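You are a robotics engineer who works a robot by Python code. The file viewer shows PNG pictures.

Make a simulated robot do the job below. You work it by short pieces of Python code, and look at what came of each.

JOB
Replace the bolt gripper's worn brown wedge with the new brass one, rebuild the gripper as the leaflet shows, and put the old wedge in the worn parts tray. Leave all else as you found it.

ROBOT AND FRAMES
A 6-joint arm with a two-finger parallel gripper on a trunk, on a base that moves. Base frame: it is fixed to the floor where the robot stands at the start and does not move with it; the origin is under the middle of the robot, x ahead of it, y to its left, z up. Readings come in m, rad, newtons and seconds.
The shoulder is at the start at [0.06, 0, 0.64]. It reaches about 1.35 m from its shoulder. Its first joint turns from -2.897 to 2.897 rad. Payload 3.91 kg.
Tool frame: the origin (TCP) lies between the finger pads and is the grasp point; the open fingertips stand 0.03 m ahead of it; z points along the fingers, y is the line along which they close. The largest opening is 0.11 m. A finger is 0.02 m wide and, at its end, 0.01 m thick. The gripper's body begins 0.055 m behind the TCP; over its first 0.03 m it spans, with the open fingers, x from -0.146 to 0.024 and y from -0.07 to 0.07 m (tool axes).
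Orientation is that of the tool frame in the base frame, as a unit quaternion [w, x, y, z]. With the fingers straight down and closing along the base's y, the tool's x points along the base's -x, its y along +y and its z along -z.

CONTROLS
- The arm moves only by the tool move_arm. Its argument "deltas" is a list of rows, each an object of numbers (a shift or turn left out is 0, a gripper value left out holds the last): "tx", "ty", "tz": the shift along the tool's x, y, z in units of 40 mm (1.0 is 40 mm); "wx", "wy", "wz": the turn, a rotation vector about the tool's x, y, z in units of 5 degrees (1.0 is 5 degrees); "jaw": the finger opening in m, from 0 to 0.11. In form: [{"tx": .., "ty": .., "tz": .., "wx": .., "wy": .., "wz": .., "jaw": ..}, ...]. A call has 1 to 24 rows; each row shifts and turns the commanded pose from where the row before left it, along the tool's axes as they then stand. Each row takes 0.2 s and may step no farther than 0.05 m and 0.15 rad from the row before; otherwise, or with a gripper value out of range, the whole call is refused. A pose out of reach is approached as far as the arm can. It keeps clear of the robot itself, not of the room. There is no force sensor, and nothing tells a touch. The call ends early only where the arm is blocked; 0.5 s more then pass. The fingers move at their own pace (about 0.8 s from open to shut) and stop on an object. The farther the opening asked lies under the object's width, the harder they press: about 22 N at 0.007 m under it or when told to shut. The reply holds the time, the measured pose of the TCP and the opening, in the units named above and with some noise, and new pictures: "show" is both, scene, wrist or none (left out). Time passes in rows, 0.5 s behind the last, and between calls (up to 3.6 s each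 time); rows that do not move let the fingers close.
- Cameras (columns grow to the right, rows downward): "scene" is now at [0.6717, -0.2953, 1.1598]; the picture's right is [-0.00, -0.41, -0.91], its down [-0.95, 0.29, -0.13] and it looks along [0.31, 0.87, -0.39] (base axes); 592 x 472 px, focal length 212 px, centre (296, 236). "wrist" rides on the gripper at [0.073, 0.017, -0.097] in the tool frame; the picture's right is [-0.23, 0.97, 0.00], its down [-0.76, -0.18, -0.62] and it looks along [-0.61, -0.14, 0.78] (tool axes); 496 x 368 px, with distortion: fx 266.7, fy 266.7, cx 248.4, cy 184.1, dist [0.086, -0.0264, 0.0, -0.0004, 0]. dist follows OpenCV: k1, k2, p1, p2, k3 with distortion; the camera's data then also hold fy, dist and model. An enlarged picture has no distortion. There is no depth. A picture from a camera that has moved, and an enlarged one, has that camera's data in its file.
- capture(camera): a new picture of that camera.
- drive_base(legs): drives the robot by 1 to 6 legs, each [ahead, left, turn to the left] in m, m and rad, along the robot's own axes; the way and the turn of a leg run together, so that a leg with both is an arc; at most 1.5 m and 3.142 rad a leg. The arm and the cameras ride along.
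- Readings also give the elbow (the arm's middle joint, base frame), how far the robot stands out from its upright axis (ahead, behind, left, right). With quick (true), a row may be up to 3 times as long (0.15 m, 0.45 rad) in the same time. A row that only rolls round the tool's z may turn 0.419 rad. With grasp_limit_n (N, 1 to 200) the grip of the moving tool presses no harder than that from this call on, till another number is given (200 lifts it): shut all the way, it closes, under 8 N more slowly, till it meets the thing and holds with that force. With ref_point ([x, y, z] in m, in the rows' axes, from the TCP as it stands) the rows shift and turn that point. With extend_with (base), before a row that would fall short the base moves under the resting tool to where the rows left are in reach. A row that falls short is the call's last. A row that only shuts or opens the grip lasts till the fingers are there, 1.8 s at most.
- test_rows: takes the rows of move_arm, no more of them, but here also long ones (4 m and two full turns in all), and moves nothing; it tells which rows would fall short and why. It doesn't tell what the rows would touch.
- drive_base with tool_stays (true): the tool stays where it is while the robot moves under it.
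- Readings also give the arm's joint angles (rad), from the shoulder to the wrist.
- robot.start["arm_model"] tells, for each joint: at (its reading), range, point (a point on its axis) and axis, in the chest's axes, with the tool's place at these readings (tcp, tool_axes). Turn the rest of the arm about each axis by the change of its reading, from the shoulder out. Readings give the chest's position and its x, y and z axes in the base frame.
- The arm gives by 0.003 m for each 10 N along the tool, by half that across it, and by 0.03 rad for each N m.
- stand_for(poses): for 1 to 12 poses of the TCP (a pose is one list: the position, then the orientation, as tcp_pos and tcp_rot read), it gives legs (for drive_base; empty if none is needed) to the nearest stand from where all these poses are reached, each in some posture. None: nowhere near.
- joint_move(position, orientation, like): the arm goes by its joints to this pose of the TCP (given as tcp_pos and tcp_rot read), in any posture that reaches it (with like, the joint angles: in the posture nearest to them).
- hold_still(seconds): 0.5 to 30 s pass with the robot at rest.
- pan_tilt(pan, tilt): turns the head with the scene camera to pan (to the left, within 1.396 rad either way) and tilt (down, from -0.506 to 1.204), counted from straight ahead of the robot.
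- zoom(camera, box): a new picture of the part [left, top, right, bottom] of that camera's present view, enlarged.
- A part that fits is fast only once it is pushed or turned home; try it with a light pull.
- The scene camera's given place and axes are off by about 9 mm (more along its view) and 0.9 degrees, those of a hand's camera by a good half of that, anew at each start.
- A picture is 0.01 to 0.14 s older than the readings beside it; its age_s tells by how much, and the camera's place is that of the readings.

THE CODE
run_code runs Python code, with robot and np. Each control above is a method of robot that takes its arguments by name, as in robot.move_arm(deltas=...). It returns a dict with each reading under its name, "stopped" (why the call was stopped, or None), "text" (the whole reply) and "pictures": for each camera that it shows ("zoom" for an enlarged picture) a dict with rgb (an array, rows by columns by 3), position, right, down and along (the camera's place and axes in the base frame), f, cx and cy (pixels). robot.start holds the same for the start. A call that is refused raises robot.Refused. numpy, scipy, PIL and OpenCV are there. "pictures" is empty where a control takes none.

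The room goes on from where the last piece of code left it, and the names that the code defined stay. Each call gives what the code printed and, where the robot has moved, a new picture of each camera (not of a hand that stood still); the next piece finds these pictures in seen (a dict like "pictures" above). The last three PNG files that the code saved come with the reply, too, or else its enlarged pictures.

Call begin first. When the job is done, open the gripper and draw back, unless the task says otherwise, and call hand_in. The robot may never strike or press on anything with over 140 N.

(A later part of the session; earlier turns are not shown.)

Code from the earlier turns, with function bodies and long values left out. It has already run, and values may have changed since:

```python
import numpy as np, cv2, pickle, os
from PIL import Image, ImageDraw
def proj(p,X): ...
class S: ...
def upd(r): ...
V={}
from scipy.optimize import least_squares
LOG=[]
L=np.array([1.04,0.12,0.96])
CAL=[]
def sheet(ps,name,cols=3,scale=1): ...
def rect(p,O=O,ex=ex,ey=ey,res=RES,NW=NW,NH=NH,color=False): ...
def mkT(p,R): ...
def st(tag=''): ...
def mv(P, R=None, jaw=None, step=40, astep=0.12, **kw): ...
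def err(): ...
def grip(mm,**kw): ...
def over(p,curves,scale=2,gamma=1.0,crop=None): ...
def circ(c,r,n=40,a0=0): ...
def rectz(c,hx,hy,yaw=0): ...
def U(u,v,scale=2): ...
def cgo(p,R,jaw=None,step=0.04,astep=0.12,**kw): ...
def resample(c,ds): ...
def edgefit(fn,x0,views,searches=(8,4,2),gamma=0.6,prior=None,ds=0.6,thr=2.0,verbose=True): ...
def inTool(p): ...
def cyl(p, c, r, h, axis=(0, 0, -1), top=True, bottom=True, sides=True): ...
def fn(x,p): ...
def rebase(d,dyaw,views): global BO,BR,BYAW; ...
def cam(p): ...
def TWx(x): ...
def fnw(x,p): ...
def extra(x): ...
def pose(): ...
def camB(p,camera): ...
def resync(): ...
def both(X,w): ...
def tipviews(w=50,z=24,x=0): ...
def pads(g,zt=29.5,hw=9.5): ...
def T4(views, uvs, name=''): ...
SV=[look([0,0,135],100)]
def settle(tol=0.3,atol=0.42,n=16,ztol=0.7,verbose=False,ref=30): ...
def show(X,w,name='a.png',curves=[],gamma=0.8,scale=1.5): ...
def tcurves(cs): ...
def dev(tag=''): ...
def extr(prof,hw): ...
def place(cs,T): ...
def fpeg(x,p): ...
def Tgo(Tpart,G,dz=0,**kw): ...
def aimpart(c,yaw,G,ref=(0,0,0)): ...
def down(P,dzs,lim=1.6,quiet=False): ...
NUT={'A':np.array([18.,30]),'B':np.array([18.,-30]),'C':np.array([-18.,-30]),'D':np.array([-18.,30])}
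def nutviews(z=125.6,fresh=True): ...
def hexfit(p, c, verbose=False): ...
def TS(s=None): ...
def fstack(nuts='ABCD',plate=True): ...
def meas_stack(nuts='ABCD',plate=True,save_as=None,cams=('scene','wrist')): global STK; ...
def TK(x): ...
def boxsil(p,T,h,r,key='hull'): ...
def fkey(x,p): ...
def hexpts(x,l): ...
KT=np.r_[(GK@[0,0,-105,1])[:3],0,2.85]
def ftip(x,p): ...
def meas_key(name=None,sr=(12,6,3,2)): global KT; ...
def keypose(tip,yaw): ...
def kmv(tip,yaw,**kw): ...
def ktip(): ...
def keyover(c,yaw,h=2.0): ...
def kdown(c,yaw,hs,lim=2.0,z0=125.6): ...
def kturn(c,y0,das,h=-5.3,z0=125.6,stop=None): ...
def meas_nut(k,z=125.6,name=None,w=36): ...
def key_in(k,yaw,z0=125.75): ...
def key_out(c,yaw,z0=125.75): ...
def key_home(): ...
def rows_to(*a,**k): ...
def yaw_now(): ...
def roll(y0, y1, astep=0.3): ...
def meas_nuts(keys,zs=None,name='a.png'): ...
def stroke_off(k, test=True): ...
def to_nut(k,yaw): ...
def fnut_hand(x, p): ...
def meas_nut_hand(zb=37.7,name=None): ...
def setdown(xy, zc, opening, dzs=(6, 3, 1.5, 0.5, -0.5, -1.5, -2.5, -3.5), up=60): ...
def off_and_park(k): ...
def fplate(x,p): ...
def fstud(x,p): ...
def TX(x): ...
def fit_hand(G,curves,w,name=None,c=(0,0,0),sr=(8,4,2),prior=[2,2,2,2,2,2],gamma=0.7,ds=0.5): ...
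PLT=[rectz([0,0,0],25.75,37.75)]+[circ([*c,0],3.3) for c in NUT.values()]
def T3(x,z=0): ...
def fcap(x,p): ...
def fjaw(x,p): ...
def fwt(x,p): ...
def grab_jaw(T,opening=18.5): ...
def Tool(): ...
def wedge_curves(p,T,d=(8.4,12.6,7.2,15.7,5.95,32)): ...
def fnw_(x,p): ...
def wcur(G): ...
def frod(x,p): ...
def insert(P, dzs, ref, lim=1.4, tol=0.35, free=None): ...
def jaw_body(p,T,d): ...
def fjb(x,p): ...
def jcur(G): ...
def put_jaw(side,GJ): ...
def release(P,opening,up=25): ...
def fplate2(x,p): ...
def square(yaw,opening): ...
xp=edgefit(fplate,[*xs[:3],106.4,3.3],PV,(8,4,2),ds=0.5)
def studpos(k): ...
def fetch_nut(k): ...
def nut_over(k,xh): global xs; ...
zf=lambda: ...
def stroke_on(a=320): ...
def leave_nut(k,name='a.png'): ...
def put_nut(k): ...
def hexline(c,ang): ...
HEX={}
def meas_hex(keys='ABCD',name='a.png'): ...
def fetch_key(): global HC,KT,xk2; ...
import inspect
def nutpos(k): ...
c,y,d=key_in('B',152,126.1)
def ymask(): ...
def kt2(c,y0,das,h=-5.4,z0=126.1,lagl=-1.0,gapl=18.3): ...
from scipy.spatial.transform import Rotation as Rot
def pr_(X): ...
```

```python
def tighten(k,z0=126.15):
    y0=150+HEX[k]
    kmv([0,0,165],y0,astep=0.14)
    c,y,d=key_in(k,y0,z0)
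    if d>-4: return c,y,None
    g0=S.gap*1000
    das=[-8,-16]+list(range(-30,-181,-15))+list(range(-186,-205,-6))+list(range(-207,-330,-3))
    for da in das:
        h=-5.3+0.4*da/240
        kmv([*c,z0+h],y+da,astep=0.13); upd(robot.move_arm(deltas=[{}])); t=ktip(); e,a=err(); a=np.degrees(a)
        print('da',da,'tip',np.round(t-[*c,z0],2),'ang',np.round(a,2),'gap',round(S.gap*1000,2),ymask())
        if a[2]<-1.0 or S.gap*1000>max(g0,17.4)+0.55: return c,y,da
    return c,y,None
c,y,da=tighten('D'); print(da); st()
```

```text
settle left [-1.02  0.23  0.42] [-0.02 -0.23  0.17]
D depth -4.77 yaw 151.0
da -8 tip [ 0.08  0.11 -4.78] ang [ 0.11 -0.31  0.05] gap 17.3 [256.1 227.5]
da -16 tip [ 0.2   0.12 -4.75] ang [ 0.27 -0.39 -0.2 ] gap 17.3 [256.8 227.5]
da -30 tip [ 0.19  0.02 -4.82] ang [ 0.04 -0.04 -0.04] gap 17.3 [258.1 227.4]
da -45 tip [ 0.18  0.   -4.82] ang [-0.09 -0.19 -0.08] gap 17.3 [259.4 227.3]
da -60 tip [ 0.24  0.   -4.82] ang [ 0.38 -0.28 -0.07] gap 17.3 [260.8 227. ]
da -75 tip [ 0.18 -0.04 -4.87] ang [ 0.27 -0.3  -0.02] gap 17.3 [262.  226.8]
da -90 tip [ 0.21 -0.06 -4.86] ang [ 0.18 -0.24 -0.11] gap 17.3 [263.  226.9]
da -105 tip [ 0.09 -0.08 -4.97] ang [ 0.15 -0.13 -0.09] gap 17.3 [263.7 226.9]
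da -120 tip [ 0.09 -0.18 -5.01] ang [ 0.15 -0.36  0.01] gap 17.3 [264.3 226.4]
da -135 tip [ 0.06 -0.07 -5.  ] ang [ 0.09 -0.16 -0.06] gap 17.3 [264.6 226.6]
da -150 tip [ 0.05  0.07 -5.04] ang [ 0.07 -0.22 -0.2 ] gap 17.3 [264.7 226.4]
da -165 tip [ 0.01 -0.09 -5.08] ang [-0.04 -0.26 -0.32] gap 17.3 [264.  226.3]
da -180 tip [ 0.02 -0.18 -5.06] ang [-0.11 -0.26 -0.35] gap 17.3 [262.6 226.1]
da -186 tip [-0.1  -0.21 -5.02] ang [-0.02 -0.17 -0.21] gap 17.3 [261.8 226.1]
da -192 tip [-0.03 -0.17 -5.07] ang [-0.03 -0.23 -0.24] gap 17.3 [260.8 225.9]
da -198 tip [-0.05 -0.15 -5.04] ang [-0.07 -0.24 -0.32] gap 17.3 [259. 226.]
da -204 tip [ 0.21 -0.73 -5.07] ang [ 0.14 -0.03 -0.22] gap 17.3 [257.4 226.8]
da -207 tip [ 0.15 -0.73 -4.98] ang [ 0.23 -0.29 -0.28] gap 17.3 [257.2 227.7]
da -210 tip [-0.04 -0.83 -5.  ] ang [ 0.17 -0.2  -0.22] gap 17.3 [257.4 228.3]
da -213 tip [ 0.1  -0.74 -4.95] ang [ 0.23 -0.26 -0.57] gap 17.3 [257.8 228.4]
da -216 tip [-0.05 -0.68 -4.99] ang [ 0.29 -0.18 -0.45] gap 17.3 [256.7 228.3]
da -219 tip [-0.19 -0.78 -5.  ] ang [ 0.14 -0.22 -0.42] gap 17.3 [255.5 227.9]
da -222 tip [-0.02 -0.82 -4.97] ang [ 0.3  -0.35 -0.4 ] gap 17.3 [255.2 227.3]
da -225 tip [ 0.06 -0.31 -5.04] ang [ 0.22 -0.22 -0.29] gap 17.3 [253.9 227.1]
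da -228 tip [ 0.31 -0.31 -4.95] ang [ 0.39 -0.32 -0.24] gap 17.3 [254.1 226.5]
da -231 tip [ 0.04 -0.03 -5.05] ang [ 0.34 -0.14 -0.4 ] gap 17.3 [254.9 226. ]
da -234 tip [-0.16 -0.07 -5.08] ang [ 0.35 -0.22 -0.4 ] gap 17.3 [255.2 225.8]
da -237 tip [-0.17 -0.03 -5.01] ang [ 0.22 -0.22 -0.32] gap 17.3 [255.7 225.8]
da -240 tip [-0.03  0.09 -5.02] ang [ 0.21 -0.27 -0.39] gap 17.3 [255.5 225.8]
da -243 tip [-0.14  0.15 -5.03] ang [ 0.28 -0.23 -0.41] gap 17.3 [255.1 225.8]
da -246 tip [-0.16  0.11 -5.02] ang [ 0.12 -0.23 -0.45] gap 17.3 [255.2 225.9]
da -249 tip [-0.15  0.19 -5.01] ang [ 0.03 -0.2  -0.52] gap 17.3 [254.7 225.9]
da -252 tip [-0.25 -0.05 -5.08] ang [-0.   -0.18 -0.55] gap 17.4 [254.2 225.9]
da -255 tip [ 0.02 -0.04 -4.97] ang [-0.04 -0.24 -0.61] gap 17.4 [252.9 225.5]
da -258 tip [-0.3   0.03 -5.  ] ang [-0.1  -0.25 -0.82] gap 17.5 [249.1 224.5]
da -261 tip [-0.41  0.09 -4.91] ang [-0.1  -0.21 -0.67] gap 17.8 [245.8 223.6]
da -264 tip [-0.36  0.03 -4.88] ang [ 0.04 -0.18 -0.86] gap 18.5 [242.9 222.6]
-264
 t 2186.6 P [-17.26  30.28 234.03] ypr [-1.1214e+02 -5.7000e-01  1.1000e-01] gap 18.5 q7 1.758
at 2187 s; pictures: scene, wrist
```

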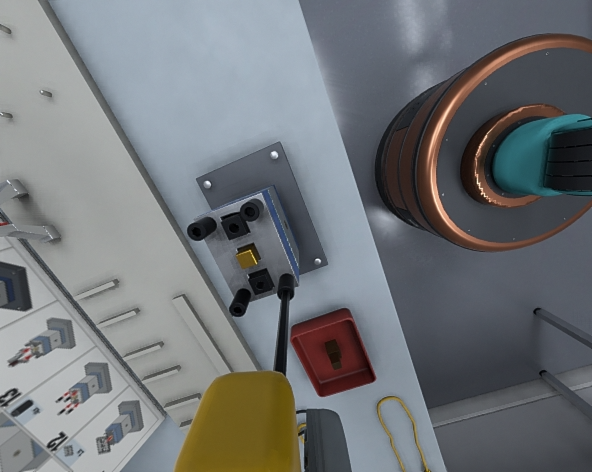

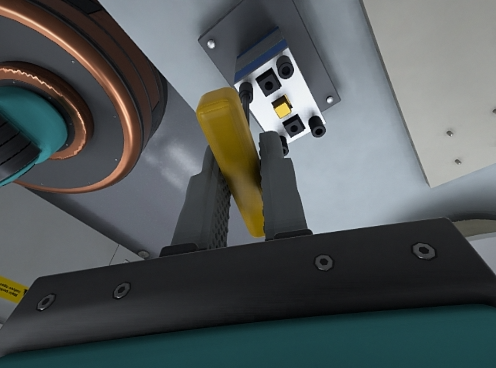

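```python
def finish(c,y,da,z0=126.15):
    kt2(c,y,[da+6,da+12,da+16],h=-5.4,z0=z0,gapl=99,lagl=-9); key_out(c,y+da+16,z0)
    kmv([0,0,165],y+da+16); kmv([0,0,165],-40,astep=0.14); kmv([0,0,165],30,astep=0.14); settle(0.5,atol=0.6,ref=113); upd(robot.hold_still(seconds=0.5))
    print(meas_key(None,sr=(20,12,6,3,2)))
    meas_nuts('ABCD',name=None); meas_hex('ABCD','c.png'); st()
finish(c,y,da)
```

```text
da -258 tip [ 0.02  0.15 -4.67] ang [ 0.01 -0.31 -0.41] gap 17.3 [253.5 226.1]
da -252 tip [ 0.12  0.11 -4.75] ang [-0.04 -0.28 -0.35] gap 17.2 [255.6 226.5]
da -248 tip [-0.1   0.13 -4.84] ang [ 0.04 -0.28  0.07] gap 17.2 [256.  226.4]
fit [ -0.61  -1.33 109.04   0.     2.57] n 201 med 0.27 inl 0.79
[-6.12245813e-01 -1.33170769e+00  1.09042971e+02  4.52939152e-06
  2.57002937e+00]
fit [ 18.95  28.71 126.26] n 202 med 0.97 inl 0.51
fit [ 17.25 -32.39 125.28] n 63 med 1.09 inl 0.48
fit [-18.76 -29.94 125.43] n 89 med 0.86 inl 0.58
fit [-17.89  30.73 127.15] n 179 med 0.94 inl 0.53
{'A': 16.0, 'B': -5.0, 'C': 27.0, 'D': 10.0}
 t 2200.9 P [-3.3000e-01 -3.0000e-02  2.7795e+02] ypr [29.82 -0.63  0.32] gap 17.4 q7 -0.768
at 2201 s; pictures: scene, wrist, c.png
```

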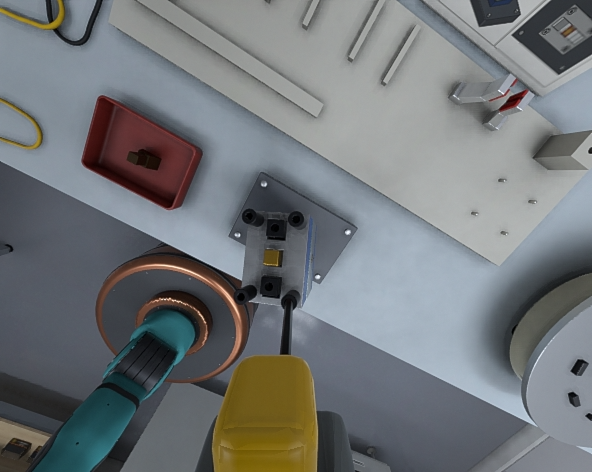

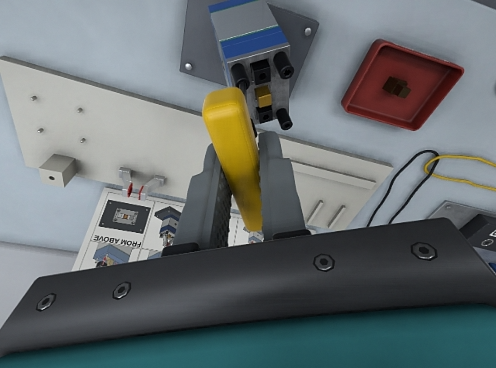

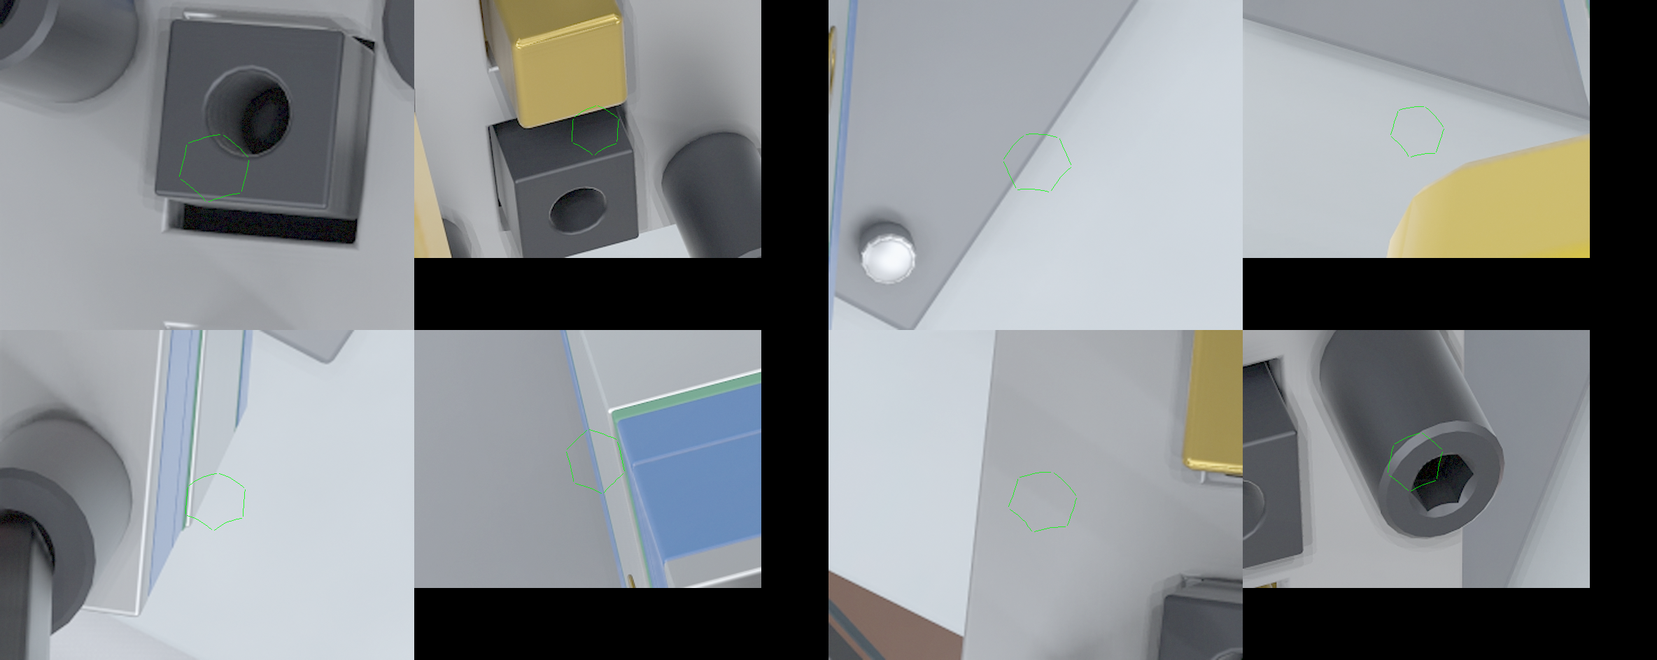

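```python
pose(); print(S.P,yaw_now(),S.gap)
KTbad=KT.copy()
KT=np.array([0.866,-0.458,112.76,0,2.8718])
NP={'A':np.array([18.71,29.22,126.2]),'B':np.array([17.21,-30.74,125.79]),'C':np.array([-18.75,-29.8,126.17]),'D':np.array([-17.22,30.11,126.19])}
HEX={'A':-1.0,'B':10.0,'C':0.0,'D':1.0}
V1=both([5,15,110],200)
sheet([p['rgb'] for p in V1],'a.png',2,1.3)
V2=both([0,0,20],160,) 
sheet([p['rgb'] for p in V2],'b.png',2,1.3)
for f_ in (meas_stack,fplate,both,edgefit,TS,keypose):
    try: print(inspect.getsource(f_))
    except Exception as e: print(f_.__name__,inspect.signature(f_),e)
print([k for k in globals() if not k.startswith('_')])
```

```text
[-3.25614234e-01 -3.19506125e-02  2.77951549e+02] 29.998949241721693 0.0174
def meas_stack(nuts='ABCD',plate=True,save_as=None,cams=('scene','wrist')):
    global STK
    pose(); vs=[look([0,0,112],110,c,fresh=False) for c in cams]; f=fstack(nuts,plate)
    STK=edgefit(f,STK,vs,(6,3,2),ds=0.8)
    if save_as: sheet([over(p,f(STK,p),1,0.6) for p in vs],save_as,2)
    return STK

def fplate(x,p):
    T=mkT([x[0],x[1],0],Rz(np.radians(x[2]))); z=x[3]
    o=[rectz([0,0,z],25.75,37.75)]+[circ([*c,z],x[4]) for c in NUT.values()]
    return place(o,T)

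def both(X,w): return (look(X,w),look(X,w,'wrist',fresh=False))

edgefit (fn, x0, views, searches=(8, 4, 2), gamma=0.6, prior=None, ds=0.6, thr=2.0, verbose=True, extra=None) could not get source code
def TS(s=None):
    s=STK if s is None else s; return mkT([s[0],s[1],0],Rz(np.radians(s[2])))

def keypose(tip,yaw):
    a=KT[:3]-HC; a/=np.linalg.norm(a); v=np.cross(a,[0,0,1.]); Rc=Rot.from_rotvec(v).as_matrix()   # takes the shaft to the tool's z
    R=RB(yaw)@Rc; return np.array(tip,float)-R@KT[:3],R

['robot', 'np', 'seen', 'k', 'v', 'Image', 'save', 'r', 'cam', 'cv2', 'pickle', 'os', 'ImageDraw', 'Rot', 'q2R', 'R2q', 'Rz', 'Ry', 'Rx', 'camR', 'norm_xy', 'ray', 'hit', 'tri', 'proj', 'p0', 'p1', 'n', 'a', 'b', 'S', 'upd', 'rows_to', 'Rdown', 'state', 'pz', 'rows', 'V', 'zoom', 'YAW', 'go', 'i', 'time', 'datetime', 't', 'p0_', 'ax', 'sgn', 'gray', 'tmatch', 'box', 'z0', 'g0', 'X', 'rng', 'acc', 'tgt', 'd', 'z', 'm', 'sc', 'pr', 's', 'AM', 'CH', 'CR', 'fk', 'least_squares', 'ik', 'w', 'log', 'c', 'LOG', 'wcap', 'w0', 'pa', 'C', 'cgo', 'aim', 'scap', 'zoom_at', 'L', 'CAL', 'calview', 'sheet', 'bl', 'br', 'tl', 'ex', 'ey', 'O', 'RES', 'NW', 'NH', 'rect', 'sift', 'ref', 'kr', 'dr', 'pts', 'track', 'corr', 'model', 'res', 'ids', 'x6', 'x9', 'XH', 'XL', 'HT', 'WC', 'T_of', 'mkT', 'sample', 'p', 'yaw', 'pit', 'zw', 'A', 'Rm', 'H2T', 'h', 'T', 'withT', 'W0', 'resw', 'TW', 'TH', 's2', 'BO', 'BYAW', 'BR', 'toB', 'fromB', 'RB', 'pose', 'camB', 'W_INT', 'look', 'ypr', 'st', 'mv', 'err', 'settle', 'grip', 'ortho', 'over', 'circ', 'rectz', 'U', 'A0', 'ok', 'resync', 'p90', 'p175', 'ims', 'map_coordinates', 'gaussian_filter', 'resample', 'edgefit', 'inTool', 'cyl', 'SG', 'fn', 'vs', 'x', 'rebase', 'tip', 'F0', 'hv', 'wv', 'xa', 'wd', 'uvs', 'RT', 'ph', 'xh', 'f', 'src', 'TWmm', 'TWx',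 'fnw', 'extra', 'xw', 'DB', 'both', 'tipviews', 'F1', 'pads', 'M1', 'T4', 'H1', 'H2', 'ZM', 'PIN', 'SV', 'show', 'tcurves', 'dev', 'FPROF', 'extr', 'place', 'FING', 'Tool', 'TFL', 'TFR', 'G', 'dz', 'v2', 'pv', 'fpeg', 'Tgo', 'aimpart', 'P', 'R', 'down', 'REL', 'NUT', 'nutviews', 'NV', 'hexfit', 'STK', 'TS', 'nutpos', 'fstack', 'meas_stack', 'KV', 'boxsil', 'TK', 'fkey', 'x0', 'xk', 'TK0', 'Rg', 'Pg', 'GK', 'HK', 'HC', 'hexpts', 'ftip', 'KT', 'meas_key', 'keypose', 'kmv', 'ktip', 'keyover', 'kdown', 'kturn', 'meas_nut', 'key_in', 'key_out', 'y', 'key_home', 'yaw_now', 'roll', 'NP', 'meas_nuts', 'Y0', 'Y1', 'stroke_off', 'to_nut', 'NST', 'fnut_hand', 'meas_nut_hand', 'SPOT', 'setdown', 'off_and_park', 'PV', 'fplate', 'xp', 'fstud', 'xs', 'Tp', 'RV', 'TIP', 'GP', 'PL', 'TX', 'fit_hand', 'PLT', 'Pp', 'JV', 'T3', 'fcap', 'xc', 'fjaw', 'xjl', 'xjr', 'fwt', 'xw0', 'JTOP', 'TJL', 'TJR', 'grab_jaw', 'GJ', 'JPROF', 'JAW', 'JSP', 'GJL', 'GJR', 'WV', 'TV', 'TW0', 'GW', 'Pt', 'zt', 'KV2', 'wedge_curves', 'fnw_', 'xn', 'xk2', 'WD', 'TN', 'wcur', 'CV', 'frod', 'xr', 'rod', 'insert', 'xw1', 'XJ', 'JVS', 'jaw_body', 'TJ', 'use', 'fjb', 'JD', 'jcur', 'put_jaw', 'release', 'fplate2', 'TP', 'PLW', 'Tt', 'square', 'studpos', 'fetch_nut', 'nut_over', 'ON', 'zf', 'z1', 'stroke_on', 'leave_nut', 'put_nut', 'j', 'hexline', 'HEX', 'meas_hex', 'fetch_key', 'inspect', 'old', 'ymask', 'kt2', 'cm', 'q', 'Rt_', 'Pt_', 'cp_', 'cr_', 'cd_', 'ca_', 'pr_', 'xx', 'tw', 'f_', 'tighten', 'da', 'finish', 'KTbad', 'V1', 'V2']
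at 2201 s; pictures: a.png, b.png
```

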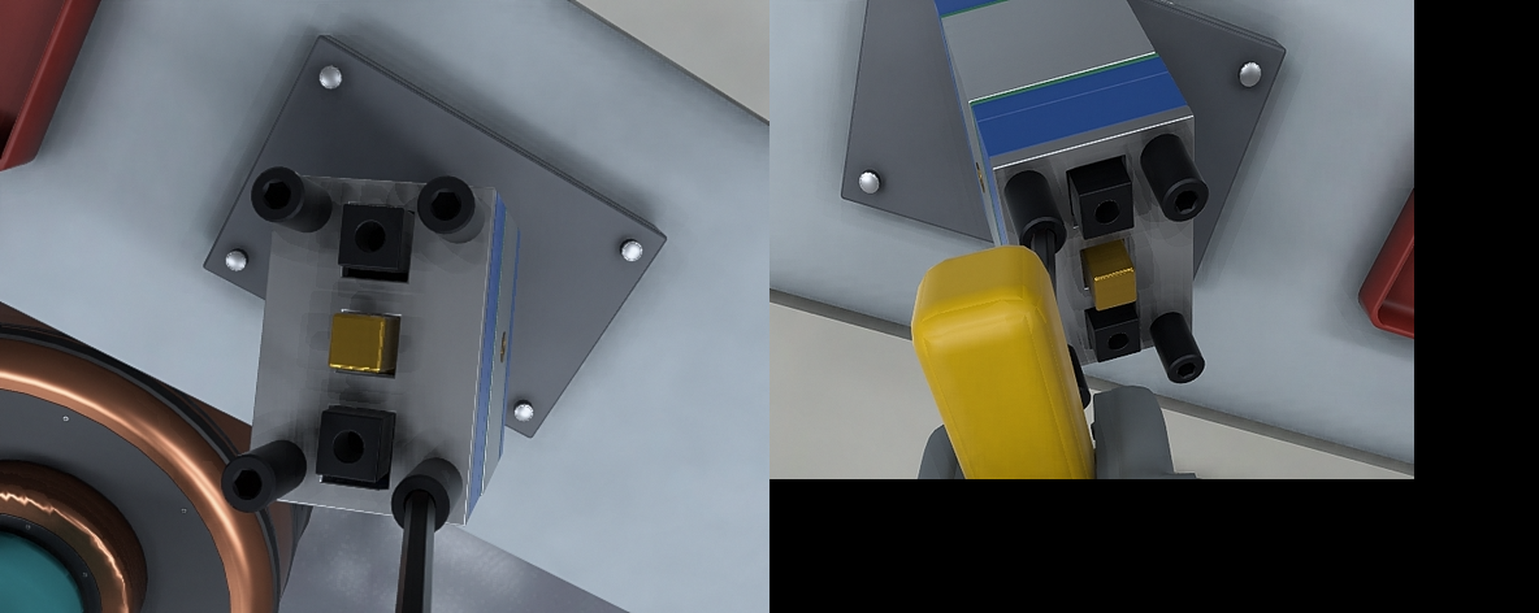

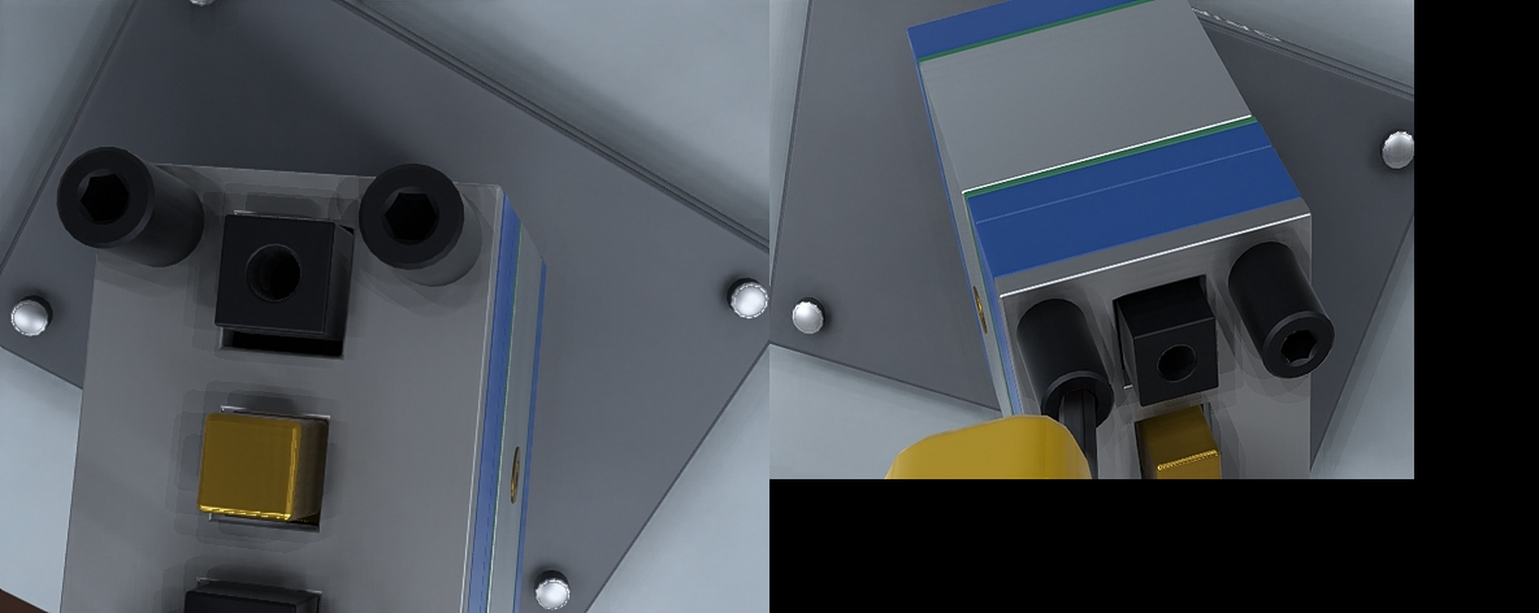

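```python
print(NUT,xp,PLT if np.size(PLT)<20 else '')
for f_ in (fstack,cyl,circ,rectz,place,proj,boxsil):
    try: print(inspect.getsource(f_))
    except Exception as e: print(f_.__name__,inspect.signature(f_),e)
NZ={'A':126.2,'B':125.8,'C':126.2,'D':125.8}
def T6(x):  # pose of the stack; turns about the top of nut D
    Rm_=Rot.from_euler('xyz',x[3:6],degrees=True).as_matrix(); piv=np.r_[NUT['D'],125.8]
    return mkT(np.array(x[:3])-Rm_@piv,Rm_)
obs=[(0,'D',(420,497)),(0,'A',(249,483)),(0,'B',(279,195)),(0,'C',(446,203)),(1,'A',(1186-770,198)),(1,'B',(1184-770,367))]
def res_(x):
    T=T6(x); return np.concatenate([proj(V1[i],((T@np.r_[NUT[k],NZ[k],1])[:3])[None])[0]-np.array(uv)/1.3 for i,k,uv in obs])
s_=least_squares(res_,[0,0,166,0,0,127]); XS=s_.x; print(XS,np.round(s_.fun,1))
print(os.listdir('.'))
```

```text
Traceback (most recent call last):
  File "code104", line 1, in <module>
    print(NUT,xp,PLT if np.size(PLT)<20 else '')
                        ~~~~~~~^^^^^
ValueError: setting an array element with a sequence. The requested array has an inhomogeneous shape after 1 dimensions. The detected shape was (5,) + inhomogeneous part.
at 2201 s; pictures: none, as the robot has not moved
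```

```python
print(NUT,xp)
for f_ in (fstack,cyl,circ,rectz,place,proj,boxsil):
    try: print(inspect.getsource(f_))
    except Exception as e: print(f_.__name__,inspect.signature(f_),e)
NZ={'A':126.2,'B':125.8,'C':126.2,'D':125.8}
def T6(x):  # pose of the stack; turns about the top of nut D
    Rm_=Rot.from_euler('xyz',x[3:6],degrees=True).as_matrix(); piv=np.r_[NUT['D'],125.8]
    return mkT(np.array(x[:3])-Rm_@piv,Rm_)
obs=[(0,'D',(420,497)),(0,'A',(249,483)),(0,'B',(279,195)),(0,'C',(446,203)),(1,'A',(1186-770,198)),(1,'B',(1184-770,367))]
def res_(x):
    T=T6(x); return np.concatenate([proj(V1[i],((T@np.r_[NUT[k],NZ[k],1])[:3])[None])[0]-np.array(uv)/1.3 for i,k,uv in obs])
s_=least_squares(res_,[0,0,166,0,0,127]); XS=s_.x; print(XS,np.round(s_.fun,1))
print(os.listdir('.'))
```

```text
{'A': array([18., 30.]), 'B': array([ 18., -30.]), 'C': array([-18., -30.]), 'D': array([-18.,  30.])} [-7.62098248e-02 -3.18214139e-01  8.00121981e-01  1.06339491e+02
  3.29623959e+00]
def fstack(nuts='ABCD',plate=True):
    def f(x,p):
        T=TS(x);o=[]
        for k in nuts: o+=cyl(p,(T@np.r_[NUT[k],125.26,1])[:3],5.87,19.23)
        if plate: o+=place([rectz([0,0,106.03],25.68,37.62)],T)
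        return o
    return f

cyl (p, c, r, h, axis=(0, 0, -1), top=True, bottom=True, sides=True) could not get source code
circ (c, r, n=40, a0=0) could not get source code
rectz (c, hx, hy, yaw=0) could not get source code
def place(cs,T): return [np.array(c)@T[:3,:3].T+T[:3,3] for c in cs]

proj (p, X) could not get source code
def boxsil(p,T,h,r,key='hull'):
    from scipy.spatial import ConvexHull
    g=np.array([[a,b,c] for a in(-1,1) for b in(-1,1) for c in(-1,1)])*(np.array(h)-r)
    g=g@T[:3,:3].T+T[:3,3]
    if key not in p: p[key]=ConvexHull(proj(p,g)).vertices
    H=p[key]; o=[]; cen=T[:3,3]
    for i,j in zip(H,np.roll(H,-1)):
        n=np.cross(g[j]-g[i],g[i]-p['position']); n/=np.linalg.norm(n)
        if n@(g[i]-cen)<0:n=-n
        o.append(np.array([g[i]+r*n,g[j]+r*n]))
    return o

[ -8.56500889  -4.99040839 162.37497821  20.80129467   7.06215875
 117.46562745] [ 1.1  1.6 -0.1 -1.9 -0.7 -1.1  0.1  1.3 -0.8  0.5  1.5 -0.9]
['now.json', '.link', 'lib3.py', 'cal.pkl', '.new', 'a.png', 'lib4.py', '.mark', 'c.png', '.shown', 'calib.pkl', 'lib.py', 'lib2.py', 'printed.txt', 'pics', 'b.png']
at 2201 s; pictures: none, as the robot has not moved
```

```python
fs=sorted(os.listdir('pics')); print(len(fs),fs[:10],fs[-5:])
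def fS6(x,p):
    T=T6(x); o=[]; ax=-T[:3,2]
    for k in 'ABCD':
        if p['cam']=='wrist' and k=='C': continue
        c=(T@np.r_[NUT[k],NZ[k]-0.35,1])[:3]
        o+=cyl(p,c,5.87,19.23,axis=ax,bottom=False)
    return o+place([rectz([0,0,106.3],25.75,37.75)],T)
XS=edgefit(fS6,XS,list(V1),(8,5,3,2),ds=0.8,gamma=0.5)
sheet([over(p,fS6(XS,p),1,0.6) for p in V1],'a.png',2,1.3)
print(XS)
print(type(V), len(V), (list(V.keys()) if isinstance(V,dict) else ''))
print(type(L), type(LOG), len(LOG), type(CAL), len(CAL), type(SV), type(rect))
```

```text
5356 ['000_scene.json', '000_scene.png', '000_wrist.json', '000_wrist.png', '001_scene.json', '001_scene.png', '001_wrist.json', '001_wrist.png', '002_zoom.json', '002_zoom.png'] ['998_zoom.png', '999_scene.json', '999_scene.png', '999_wrist.json', '999_wrist.png']
fit [ -8.27  -4.45 165.4   20.63   9.07 117.89] n 1018 med 0.47 inl 0.78
[ -8.2719439   -4.4468564  165.4028002   20.6287421    9.06745573
 117.89344842]
<class 'dict'> 4 ['s1', 'w1', 's2', 'w2']
<class 'numpy.ndarray'> <class 'list'> 48 <class 'list'> 12 <class 'list'> <class 'function'>
at 2201 s; pictures: a.png
```

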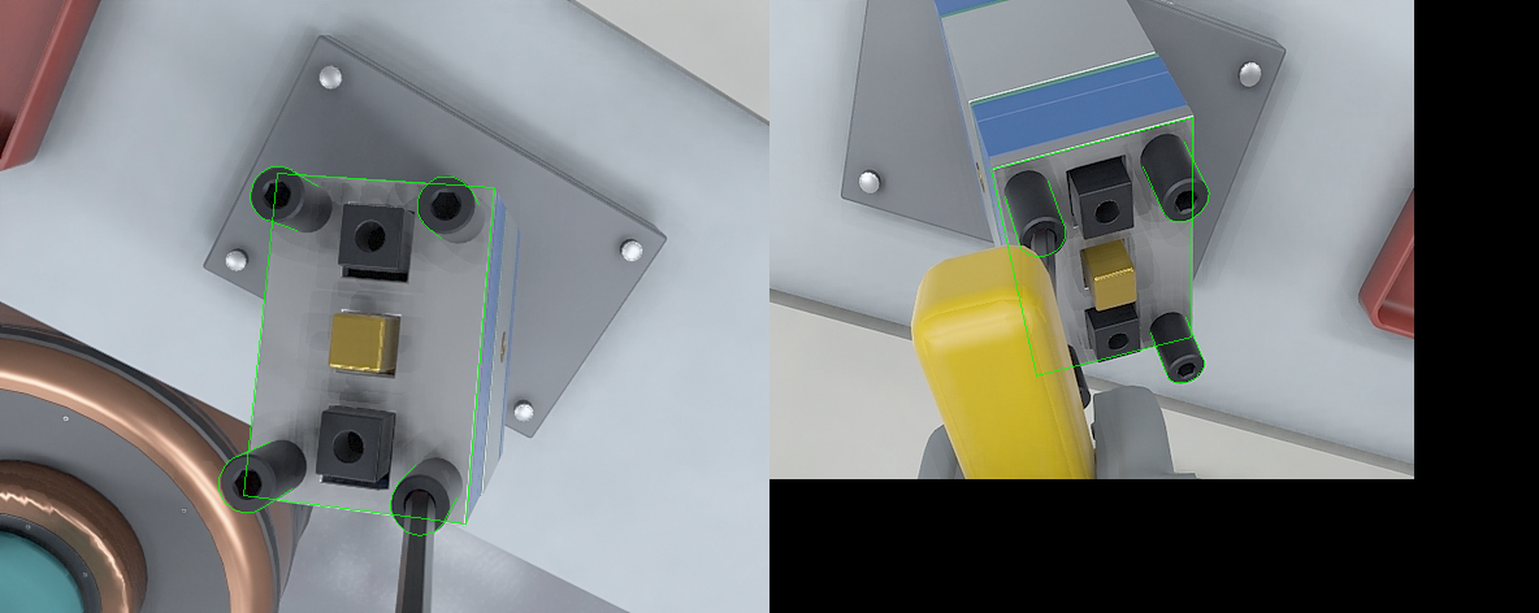

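```python
import re
zs=sorted([(int(f.split('_')[0]),f) for f in fs if f.endswith('zoom.png')])
print(len(zs))
def contact(items,name,cols=8,w=200):
    rows_=(len(items)+cols-1)//cols; im=Image.new('RGB',(cols*w,rows_*int(w*0.8)))
    d=ImageDraw.Draw(im)
    for i,(n_,f) in enumerate(items):
        t=Image.open('pics/'+f).convert('RGB').resize((w,int(w*0.8))); im.paste(t,((i%cols)*w,(i//cols)*int(w*0.8))); d.text(((i%cols)*w+3,(i//cols)*int(w*0.8)+3),str(n_),fill=(255,0,0))
    im.save(name)
contact(zs[:48],'a.png'); contact(zs[48:96],'b.png'); contact(zs[96:144],'c.png')
```

```text
487
at 2201 s; pictures: a.png, b.png, c.png
```

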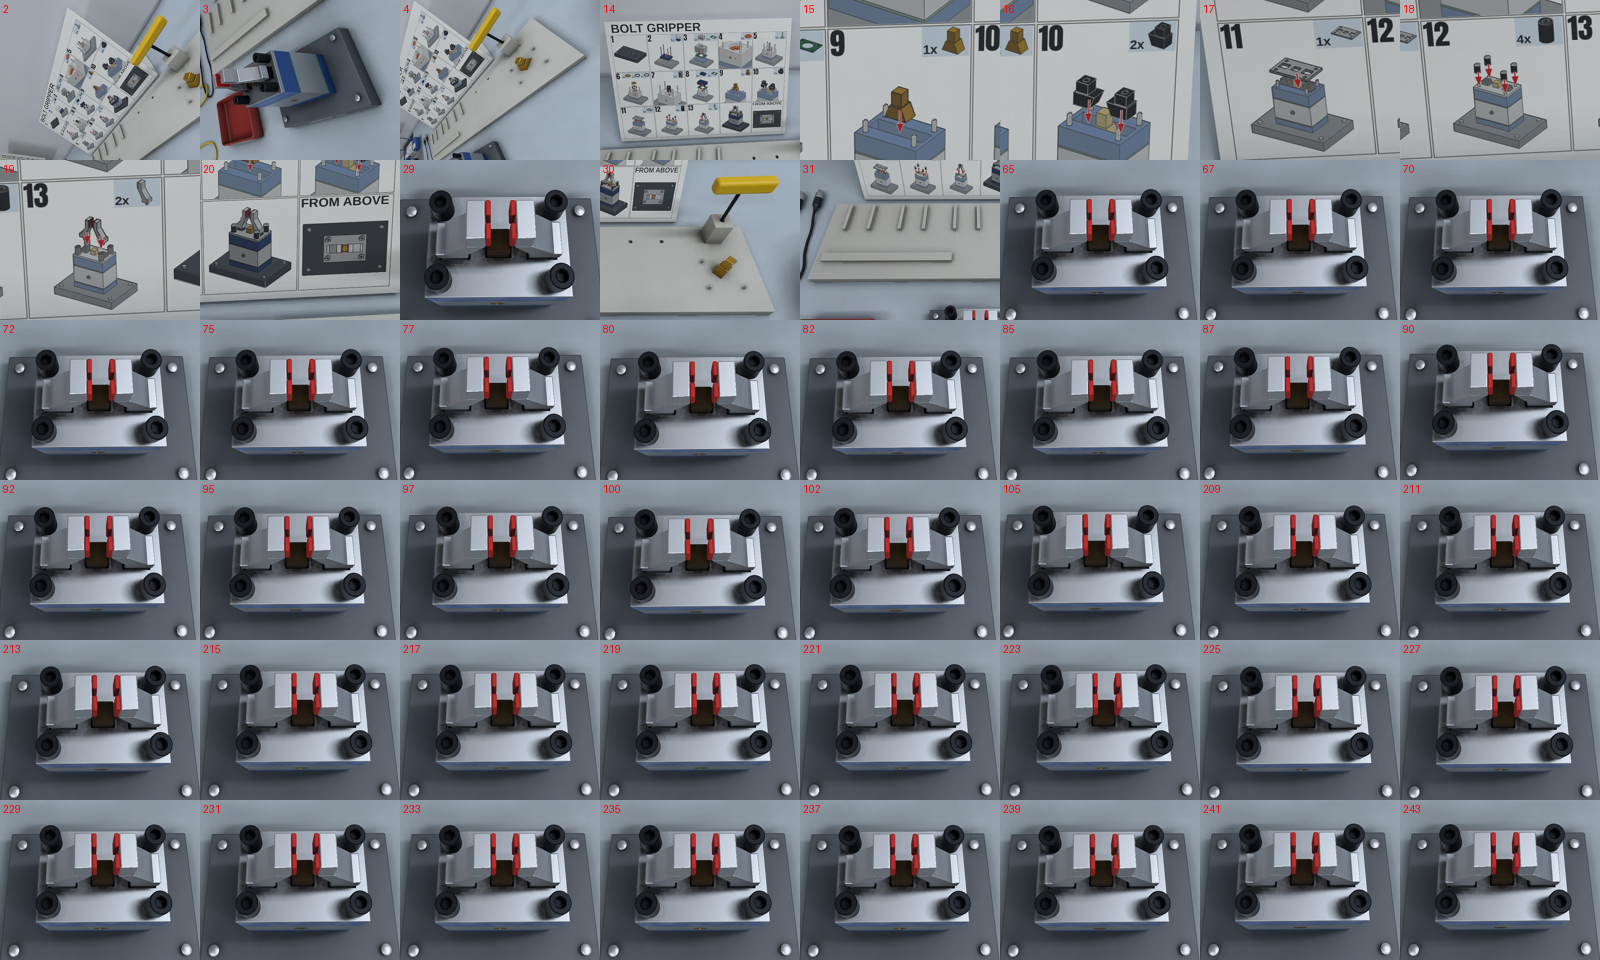

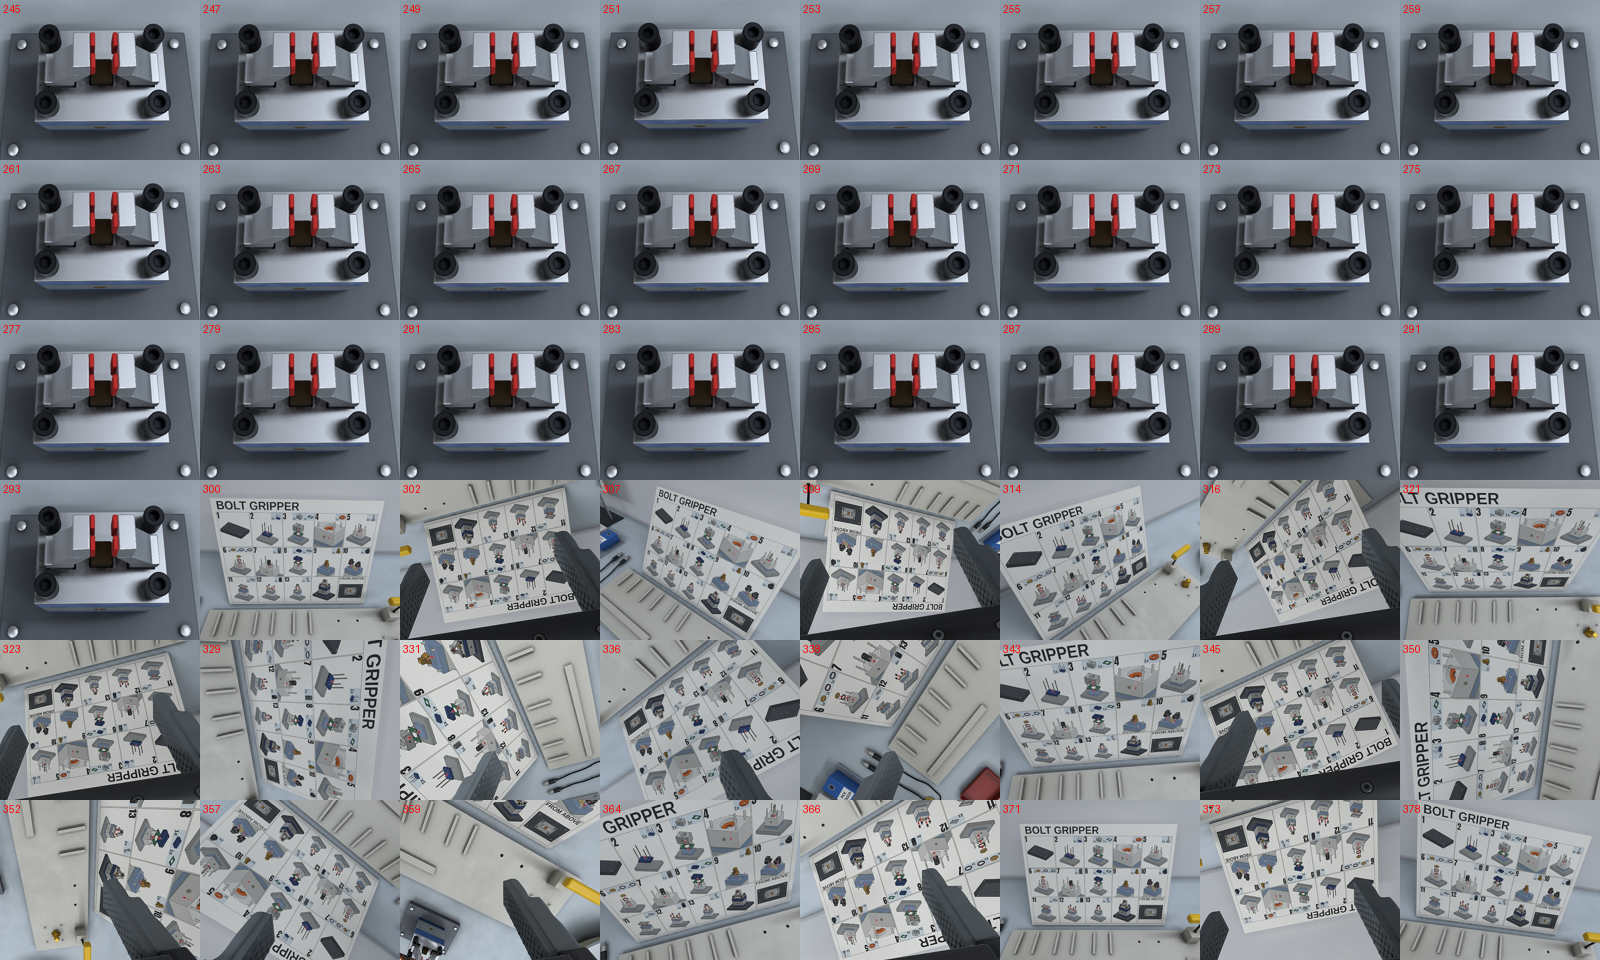

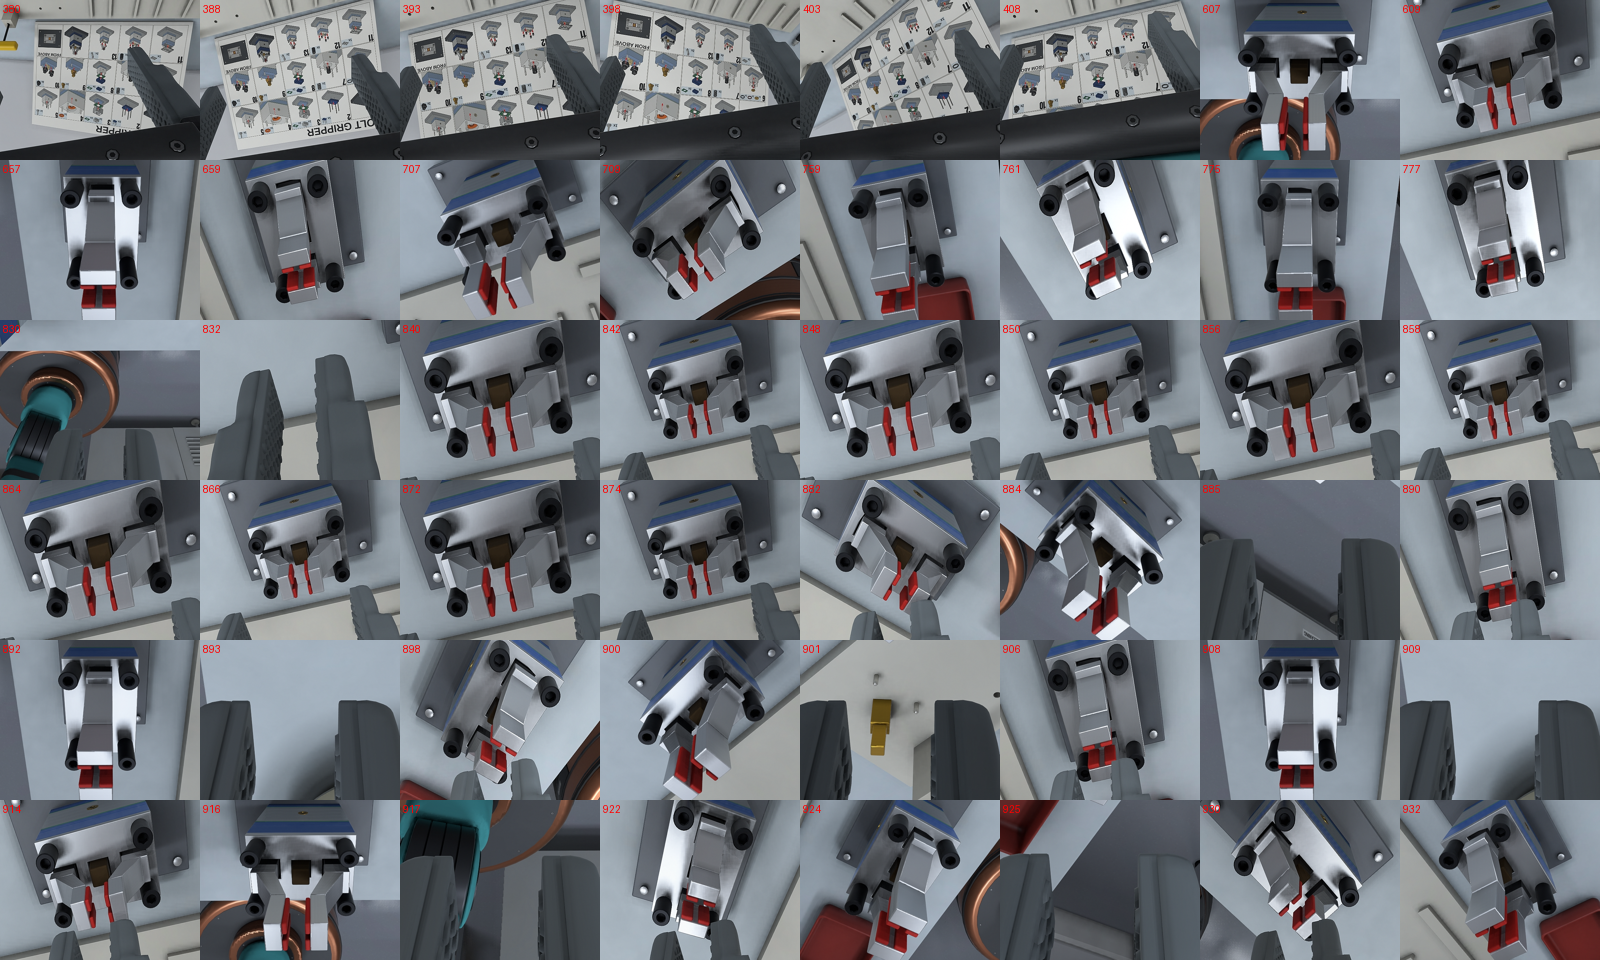

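```python
def big(n_,box,s=5):
    t=Image.open([ 'pics/'+f for m,f in zs if m==n_][0]).convert('RGB'); W_,H_=t.size
    b=[int(box[0]*W_),int(box[1]*H_),int(box[2]*W_),int(box[3]*H_)]; t=t.crop(b); t=t.resize((t.size[0]*s,t.size[1]*s),Image.BICUBIC)
    a_=np.array(t).astype(float); return Image.fromarray((255*(a_/255)**0.6).astype(np.uint8))
big(14,(0.03,0.15,0.45,0.45),5).save('a.png')
big(314,(0.0,0.25,0.45,0.65),5).save('b.png')
big(3,(0,0,1,1),2).save('c.png')
```

```text
at 2201 s; pictures: a.png, b.png, c.png
```

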